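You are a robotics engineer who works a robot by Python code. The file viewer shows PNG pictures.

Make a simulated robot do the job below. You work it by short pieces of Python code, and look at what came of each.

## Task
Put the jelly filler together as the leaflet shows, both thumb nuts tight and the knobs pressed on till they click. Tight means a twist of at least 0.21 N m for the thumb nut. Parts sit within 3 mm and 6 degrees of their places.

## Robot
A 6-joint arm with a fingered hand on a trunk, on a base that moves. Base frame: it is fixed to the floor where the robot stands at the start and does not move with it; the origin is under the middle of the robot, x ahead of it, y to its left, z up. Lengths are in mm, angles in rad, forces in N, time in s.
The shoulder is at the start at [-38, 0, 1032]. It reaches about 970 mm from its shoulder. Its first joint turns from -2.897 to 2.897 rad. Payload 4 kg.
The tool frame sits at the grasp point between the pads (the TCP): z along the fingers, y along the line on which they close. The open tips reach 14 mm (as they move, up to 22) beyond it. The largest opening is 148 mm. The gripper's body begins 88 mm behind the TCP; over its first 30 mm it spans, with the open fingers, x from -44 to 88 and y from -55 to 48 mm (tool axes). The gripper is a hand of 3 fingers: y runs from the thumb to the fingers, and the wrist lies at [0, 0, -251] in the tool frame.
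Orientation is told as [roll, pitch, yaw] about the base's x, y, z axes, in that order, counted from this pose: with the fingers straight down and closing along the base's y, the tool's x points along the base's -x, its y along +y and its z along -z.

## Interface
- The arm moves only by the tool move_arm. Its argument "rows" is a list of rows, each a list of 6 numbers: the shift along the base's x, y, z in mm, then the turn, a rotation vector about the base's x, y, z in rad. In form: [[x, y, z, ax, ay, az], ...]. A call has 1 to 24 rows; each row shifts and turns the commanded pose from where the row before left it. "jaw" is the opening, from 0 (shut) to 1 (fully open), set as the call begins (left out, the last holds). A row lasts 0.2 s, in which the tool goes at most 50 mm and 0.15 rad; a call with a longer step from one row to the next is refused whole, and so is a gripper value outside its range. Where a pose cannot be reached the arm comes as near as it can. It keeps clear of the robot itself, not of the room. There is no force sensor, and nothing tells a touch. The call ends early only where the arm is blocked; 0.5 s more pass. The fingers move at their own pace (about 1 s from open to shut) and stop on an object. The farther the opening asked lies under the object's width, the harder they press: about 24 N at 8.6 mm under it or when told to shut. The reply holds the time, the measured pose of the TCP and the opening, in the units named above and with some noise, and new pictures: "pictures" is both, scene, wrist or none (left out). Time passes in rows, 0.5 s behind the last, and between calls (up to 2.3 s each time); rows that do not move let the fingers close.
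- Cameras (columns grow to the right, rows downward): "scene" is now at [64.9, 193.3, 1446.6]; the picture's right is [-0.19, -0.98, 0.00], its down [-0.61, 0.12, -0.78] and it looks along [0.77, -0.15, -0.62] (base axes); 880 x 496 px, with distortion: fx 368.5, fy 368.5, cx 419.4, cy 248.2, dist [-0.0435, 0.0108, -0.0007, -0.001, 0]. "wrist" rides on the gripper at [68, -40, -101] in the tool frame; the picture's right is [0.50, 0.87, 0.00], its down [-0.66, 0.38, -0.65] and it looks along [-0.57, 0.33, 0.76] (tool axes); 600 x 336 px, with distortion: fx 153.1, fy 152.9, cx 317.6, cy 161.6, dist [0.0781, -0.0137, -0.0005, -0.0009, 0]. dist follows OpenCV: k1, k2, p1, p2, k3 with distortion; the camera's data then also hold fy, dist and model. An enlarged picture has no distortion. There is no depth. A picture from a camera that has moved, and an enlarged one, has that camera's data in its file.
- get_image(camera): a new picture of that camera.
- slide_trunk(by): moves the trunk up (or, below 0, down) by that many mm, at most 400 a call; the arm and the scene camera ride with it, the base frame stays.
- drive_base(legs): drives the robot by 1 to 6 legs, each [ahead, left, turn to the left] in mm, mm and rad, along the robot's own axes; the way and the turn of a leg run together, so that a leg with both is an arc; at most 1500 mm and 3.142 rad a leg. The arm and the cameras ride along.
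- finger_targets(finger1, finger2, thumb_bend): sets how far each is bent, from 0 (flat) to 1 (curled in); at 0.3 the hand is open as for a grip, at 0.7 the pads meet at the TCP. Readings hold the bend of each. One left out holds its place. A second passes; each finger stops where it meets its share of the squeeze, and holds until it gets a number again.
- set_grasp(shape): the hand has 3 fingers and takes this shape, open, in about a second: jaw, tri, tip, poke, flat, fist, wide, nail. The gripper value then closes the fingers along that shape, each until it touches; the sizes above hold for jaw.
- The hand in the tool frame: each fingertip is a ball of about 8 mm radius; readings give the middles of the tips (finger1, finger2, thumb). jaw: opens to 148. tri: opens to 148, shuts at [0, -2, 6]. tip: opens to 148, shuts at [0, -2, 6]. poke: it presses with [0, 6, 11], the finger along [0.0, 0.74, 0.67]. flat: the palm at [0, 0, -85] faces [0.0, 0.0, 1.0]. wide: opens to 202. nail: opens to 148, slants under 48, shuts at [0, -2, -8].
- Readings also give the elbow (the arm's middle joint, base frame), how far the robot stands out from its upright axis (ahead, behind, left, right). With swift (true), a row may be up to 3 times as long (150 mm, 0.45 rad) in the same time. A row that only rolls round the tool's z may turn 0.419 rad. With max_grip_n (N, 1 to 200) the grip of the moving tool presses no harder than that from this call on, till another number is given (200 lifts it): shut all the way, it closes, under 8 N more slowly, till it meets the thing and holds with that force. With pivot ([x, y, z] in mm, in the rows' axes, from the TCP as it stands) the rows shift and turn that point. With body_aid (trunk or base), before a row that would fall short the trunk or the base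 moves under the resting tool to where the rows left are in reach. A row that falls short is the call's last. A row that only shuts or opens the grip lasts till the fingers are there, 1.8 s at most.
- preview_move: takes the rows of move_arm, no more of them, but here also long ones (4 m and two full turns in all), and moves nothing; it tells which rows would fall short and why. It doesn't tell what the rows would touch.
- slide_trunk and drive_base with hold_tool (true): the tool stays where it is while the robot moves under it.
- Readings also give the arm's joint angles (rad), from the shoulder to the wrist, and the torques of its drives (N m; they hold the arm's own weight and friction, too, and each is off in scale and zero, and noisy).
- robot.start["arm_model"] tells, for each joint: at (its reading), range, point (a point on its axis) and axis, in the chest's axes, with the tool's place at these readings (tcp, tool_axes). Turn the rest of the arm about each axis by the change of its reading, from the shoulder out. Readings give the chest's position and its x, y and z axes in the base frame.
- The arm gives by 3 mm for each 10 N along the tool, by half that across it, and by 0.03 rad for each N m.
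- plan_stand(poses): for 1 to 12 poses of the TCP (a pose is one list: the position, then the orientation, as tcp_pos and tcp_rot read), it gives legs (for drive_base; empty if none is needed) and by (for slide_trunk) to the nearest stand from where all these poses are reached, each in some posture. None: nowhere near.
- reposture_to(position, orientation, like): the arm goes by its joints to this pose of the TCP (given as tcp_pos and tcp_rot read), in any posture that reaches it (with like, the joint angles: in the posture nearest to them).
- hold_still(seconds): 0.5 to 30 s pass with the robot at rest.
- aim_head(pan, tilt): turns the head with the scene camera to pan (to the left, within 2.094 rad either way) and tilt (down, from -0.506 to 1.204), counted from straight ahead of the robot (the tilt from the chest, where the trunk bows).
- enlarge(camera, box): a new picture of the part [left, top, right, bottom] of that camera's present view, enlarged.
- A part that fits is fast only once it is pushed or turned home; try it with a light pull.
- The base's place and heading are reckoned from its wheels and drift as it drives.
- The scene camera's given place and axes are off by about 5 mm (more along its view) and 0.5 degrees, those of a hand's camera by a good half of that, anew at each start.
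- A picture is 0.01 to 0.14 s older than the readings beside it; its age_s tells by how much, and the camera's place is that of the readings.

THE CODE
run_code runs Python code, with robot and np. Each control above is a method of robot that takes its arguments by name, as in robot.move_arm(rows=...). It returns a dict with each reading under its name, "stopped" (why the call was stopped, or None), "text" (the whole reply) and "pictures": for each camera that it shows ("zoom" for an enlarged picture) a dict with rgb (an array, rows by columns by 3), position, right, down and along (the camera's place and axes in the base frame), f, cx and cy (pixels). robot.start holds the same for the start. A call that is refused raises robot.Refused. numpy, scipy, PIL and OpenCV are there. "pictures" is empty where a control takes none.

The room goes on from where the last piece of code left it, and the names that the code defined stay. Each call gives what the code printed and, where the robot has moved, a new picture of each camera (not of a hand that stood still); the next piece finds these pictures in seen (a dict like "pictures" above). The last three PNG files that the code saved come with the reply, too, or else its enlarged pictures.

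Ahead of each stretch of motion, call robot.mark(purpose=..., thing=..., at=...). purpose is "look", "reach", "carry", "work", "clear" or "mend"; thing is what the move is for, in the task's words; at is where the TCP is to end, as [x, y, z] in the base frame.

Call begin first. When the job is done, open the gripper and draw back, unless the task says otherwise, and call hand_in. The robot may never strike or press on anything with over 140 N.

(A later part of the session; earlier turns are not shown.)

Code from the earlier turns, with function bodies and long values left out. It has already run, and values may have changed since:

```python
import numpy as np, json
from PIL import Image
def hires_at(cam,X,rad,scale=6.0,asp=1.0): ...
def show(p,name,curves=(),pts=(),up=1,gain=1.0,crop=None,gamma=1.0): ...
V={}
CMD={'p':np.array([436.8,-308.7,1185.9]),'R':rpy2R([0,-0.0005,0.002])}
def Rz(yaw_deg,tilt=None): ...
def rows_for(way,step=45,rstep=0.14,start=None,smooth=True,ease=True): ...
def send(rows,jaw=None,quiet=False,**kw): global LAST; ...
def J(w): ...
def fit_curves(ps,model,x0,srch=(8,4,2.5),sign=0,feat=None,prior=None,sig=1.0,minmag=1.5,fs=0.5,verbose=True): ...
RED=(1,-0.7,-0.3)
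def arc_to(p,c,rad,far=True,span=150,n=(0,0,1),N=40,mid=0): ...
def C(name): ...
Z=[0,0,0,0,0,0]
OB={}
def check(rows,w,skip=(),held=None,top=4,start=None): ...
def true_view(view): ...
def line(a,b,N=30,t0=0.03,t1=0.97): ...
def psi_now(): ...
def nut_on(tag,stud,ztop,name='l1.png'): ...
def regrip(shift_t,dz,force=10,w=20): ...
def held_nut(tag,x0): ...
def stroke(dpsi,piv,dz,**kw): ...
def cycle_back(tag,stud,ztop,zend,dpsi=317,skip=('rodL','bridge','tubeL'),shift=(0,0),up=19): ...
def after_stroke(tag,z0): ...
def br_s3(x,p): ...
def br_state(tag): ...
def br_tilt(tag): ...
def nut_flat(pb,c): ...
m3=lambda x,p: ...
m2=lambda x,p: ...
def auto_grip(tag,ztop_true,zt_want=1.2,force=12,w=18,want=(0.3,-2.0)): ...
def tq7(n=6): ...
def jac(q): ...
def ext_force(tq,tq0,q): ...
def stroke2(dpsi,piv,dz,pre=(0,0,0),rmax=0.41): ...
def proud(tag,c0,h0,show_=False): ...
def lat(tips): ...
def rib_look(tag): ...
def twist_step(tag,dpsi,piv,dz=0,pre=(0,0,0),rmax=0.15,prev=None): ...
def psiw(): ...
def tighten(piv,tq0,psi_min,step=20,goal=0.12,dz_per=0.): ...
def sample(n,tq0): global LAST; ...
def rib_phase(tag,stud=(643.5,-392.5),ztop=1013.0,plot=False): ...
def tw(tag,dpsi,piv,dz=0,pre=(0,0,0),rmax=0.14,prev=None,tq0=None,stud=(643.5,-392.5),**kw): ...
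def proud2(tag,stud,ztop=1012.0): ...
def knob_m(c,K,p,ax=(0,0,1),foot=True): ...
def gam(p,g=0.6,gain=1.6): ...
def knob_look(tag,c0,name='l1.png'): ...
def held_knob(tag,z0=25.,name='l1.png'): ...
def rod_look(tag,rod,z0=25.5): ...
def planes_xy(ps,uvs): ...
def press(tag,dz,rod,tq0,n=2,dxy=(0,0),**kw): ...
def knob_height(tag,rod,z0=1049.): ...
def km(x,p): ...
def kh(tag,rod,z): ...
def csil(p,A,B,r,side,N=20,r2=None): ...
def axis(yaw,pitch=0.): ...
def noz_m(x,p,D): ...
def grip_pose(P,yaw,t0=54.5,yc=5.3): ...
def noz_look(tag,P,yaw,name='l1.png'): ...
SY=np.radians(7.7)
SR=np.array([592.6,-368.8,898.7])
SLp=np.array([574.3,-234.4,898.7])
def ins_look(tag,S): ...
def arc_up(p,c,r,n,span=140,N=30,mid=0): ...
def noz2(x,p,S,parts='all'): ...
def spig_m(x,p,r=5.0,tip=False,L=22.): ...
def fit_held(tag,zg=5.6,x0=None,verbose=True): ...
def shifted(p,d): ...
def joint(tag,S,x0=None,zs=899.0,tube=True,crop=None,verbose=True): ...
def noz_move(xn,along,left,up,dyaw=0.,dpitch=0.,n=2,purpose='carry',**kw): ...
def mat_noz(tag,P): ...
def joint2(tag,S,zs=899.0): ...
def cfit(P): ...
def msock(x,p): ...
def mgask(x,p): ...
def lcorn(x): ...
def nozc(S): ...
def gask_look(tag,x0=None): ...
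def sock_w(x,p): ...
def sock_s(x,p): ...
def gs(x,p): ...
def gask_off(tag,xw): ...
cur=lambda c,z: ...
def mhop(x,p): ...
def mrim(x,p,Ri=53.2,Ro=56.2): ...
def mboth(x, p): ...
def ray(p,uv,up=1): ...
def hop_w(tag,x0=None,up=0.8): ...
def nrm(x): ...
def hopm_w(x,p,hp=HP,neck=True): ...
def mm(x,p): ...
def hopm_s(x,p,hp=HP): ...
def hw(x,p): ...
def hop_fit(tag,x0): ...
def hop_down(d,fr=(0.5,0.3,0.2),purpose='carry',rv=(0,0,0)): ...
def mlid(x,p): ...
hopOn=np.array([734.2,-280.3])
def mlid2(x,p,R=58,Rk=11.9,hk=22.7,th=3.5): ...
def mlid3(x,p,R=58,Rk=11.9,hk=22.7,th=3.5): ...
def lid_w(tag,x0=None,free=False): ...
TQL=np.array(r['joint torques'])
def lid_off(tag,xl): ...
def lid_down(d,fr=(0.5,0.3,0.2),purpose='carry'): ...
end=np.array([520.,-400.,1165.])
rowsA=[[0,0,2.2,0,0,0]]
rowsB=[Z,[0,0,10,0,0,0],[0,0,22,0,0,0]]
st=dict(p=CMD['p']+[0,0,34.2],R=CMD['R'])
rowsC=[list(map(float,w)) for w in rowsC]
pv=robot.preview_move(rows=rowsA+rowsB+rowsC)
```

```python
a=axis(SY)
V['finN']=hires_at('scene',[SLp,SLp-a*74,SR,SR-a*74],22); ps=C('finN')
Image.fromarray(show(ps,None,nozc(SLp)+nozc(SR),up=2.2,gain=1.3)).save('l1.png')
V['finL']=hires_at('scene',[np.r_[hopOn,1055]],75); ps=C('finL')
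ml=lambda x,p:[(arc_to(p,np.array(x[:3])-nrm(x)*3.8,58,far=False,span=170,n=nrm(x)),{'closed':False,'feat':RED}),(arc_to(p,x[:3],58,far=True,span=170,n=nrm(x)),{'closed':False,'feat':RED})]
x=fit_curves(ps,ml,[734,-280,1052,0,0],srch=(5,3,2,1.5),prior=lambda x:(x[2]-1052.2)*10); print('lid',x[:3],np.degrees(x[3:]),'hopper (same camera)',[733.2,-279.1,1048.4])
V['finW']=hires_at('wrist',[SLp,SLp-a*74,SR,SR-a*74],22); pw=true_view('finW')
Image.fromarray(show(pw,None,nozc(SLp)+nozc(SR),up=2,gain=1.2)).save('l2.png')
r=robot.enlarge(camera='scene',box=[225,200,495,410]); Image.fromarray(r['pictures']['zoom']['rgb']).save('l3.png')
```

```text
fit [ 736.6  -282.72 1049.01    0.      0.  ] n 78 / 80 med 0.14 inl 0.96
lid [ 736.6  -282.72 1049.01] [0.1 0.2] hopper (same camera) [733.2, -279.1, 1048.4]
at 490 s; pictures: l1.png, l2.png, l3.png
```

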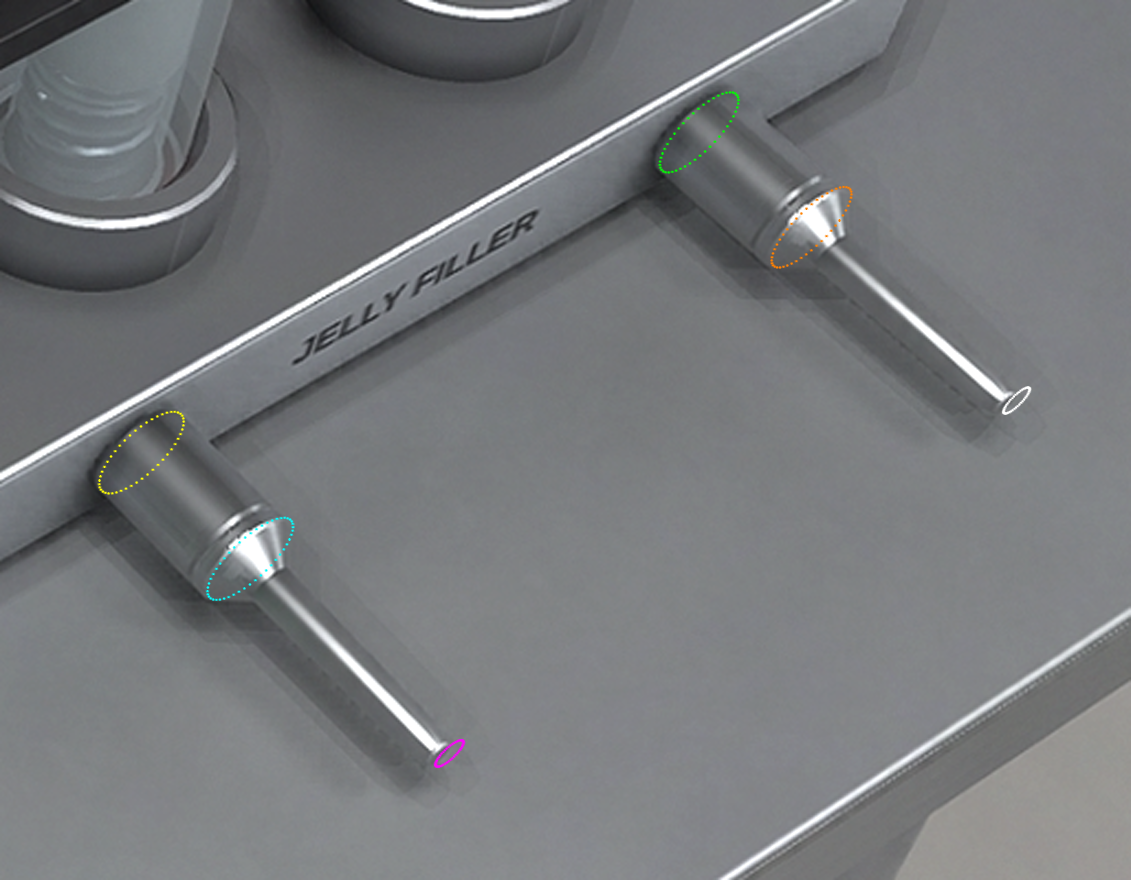

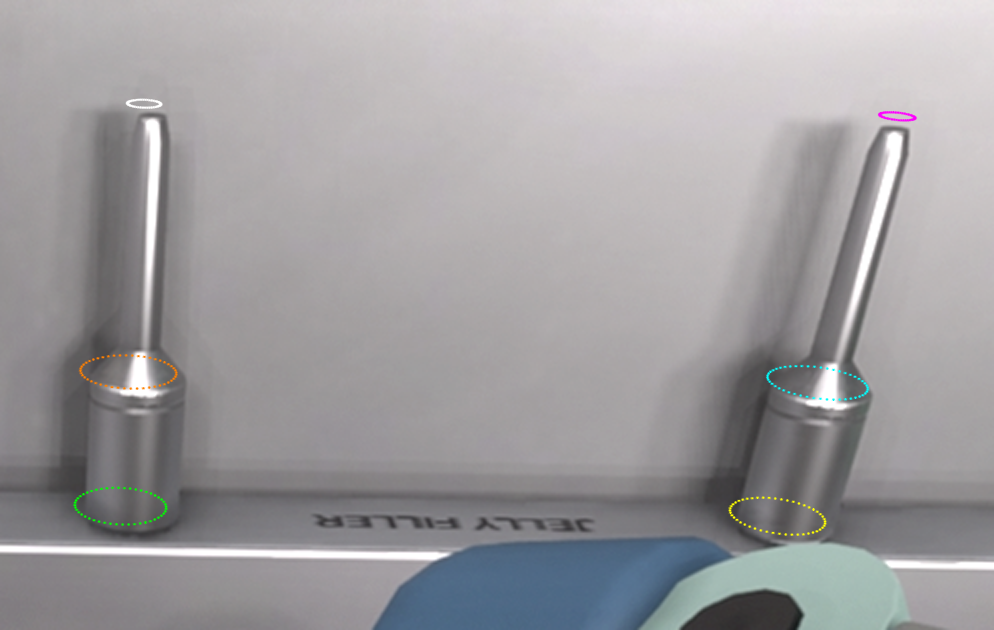

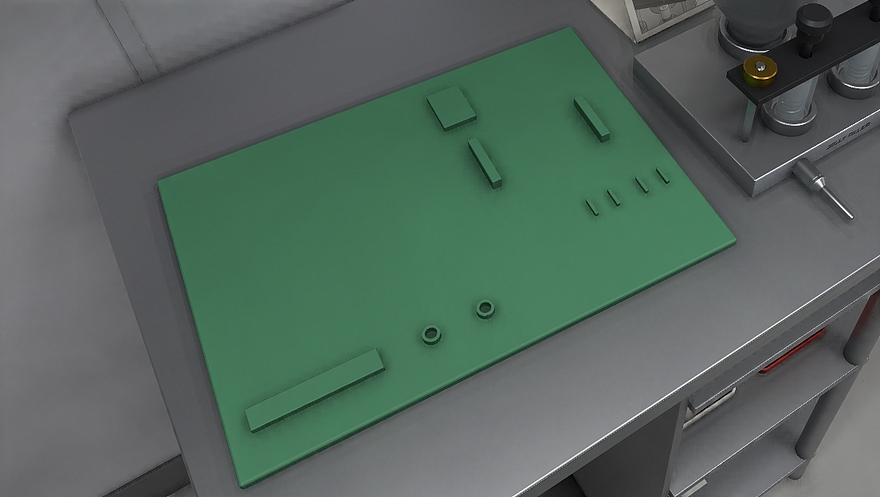

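```python
x=fit_curves(ps,ml,[734,-280,1052.2,0,0],srch=(5,3,2,1.5),prior=lambda x:np.r_[(x[2]-1052.2)*1000,x[3:]*1e4]); print('scene lid at rim+3.8',x[:3].round(2),'minus hopper',(x[:2]-[733.25,-279.05]).round(2))
V['finLw']=hires_at('wrist',[np.r_[hopOn,1055],np.r_[hopOn,990]],70); pw=true_view('finLw')
xw=fit_curves(pw,ml,[735,-281,1050.2,0,0],srch=(10,6,3,2),prior=lambda x:np.r_[x[3:]*1e4])
sl=lambda x,p:[(line(*s_),{'closed':False}) for s_ in x]
cam=pw['position']; c=xw[:3]; d=(c-cam)[:2]; D=np.linalg.norm(d); d/=D; n=np.array([-d[1],d[0]])
def walls(y,p):
    cc=c[:2]+n*y[0]; al=np.arcsin(55.85/D); o=[]
    for sg in (1,-1):
        t=cc+55.85*(sg*n*np.cos(al)-d*np.sin(al)); o.append((np.array([[t[0],t[1],z] for z in np.linspace(988,1035,30)]),{'closed':False}))
    return o
y=fit_curves(pw,walls,[0.],srch=(8,5,3,2)); print('wrist: hopper wall centre minus lid centre, across the view',y.round(2),n.round(2))
Image.fromarray(show(pw,None,[k[0] for k in ml(xw,pw)]+[k[0] for k in walls(y,pw)],up=1.8,gain=1.3)).save('l1.png')
```

```text
fit [ 733.69 -279.8  1052.2     0.     -0.  ] n 63 / 80 med 0.27 inl 0.87
scene lid at rim+3.8 [ 733.69 -279.8  1052.2 ] minus hopper [ 0.44 -0.75]
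  fit [ 735.36 -279.8  1050.88   -0.     -0.  ] n 79 / 80 med 0.22 inl 0.96
  fit [0.56] n 53 / 60 med 0.37 inl 1.0
wrist: hopper wall centre minus lid centre, across the view [0.56] [-0.42  0.91]
at 490 s; pictures: l1.png
```

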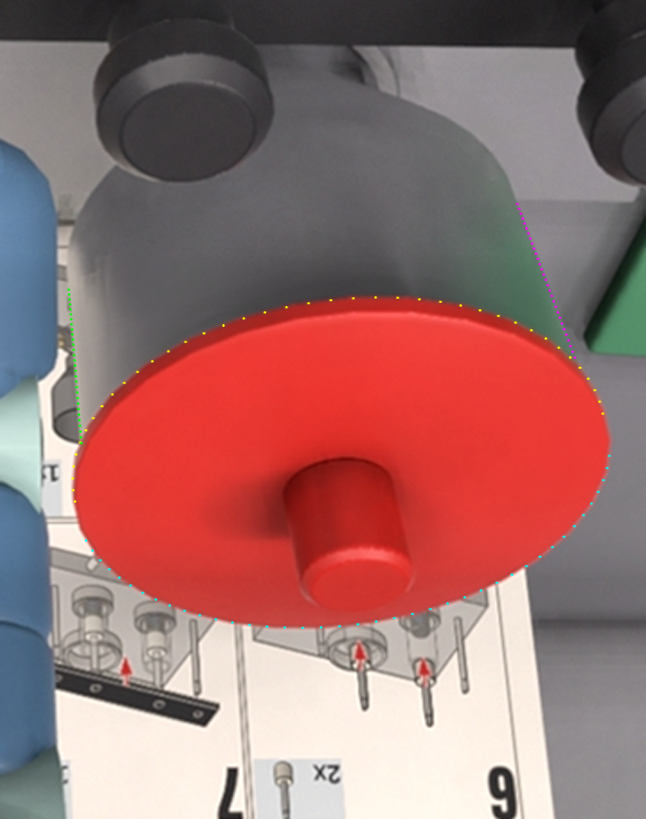

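Request:
hand_in()

```text
Handed in.
```

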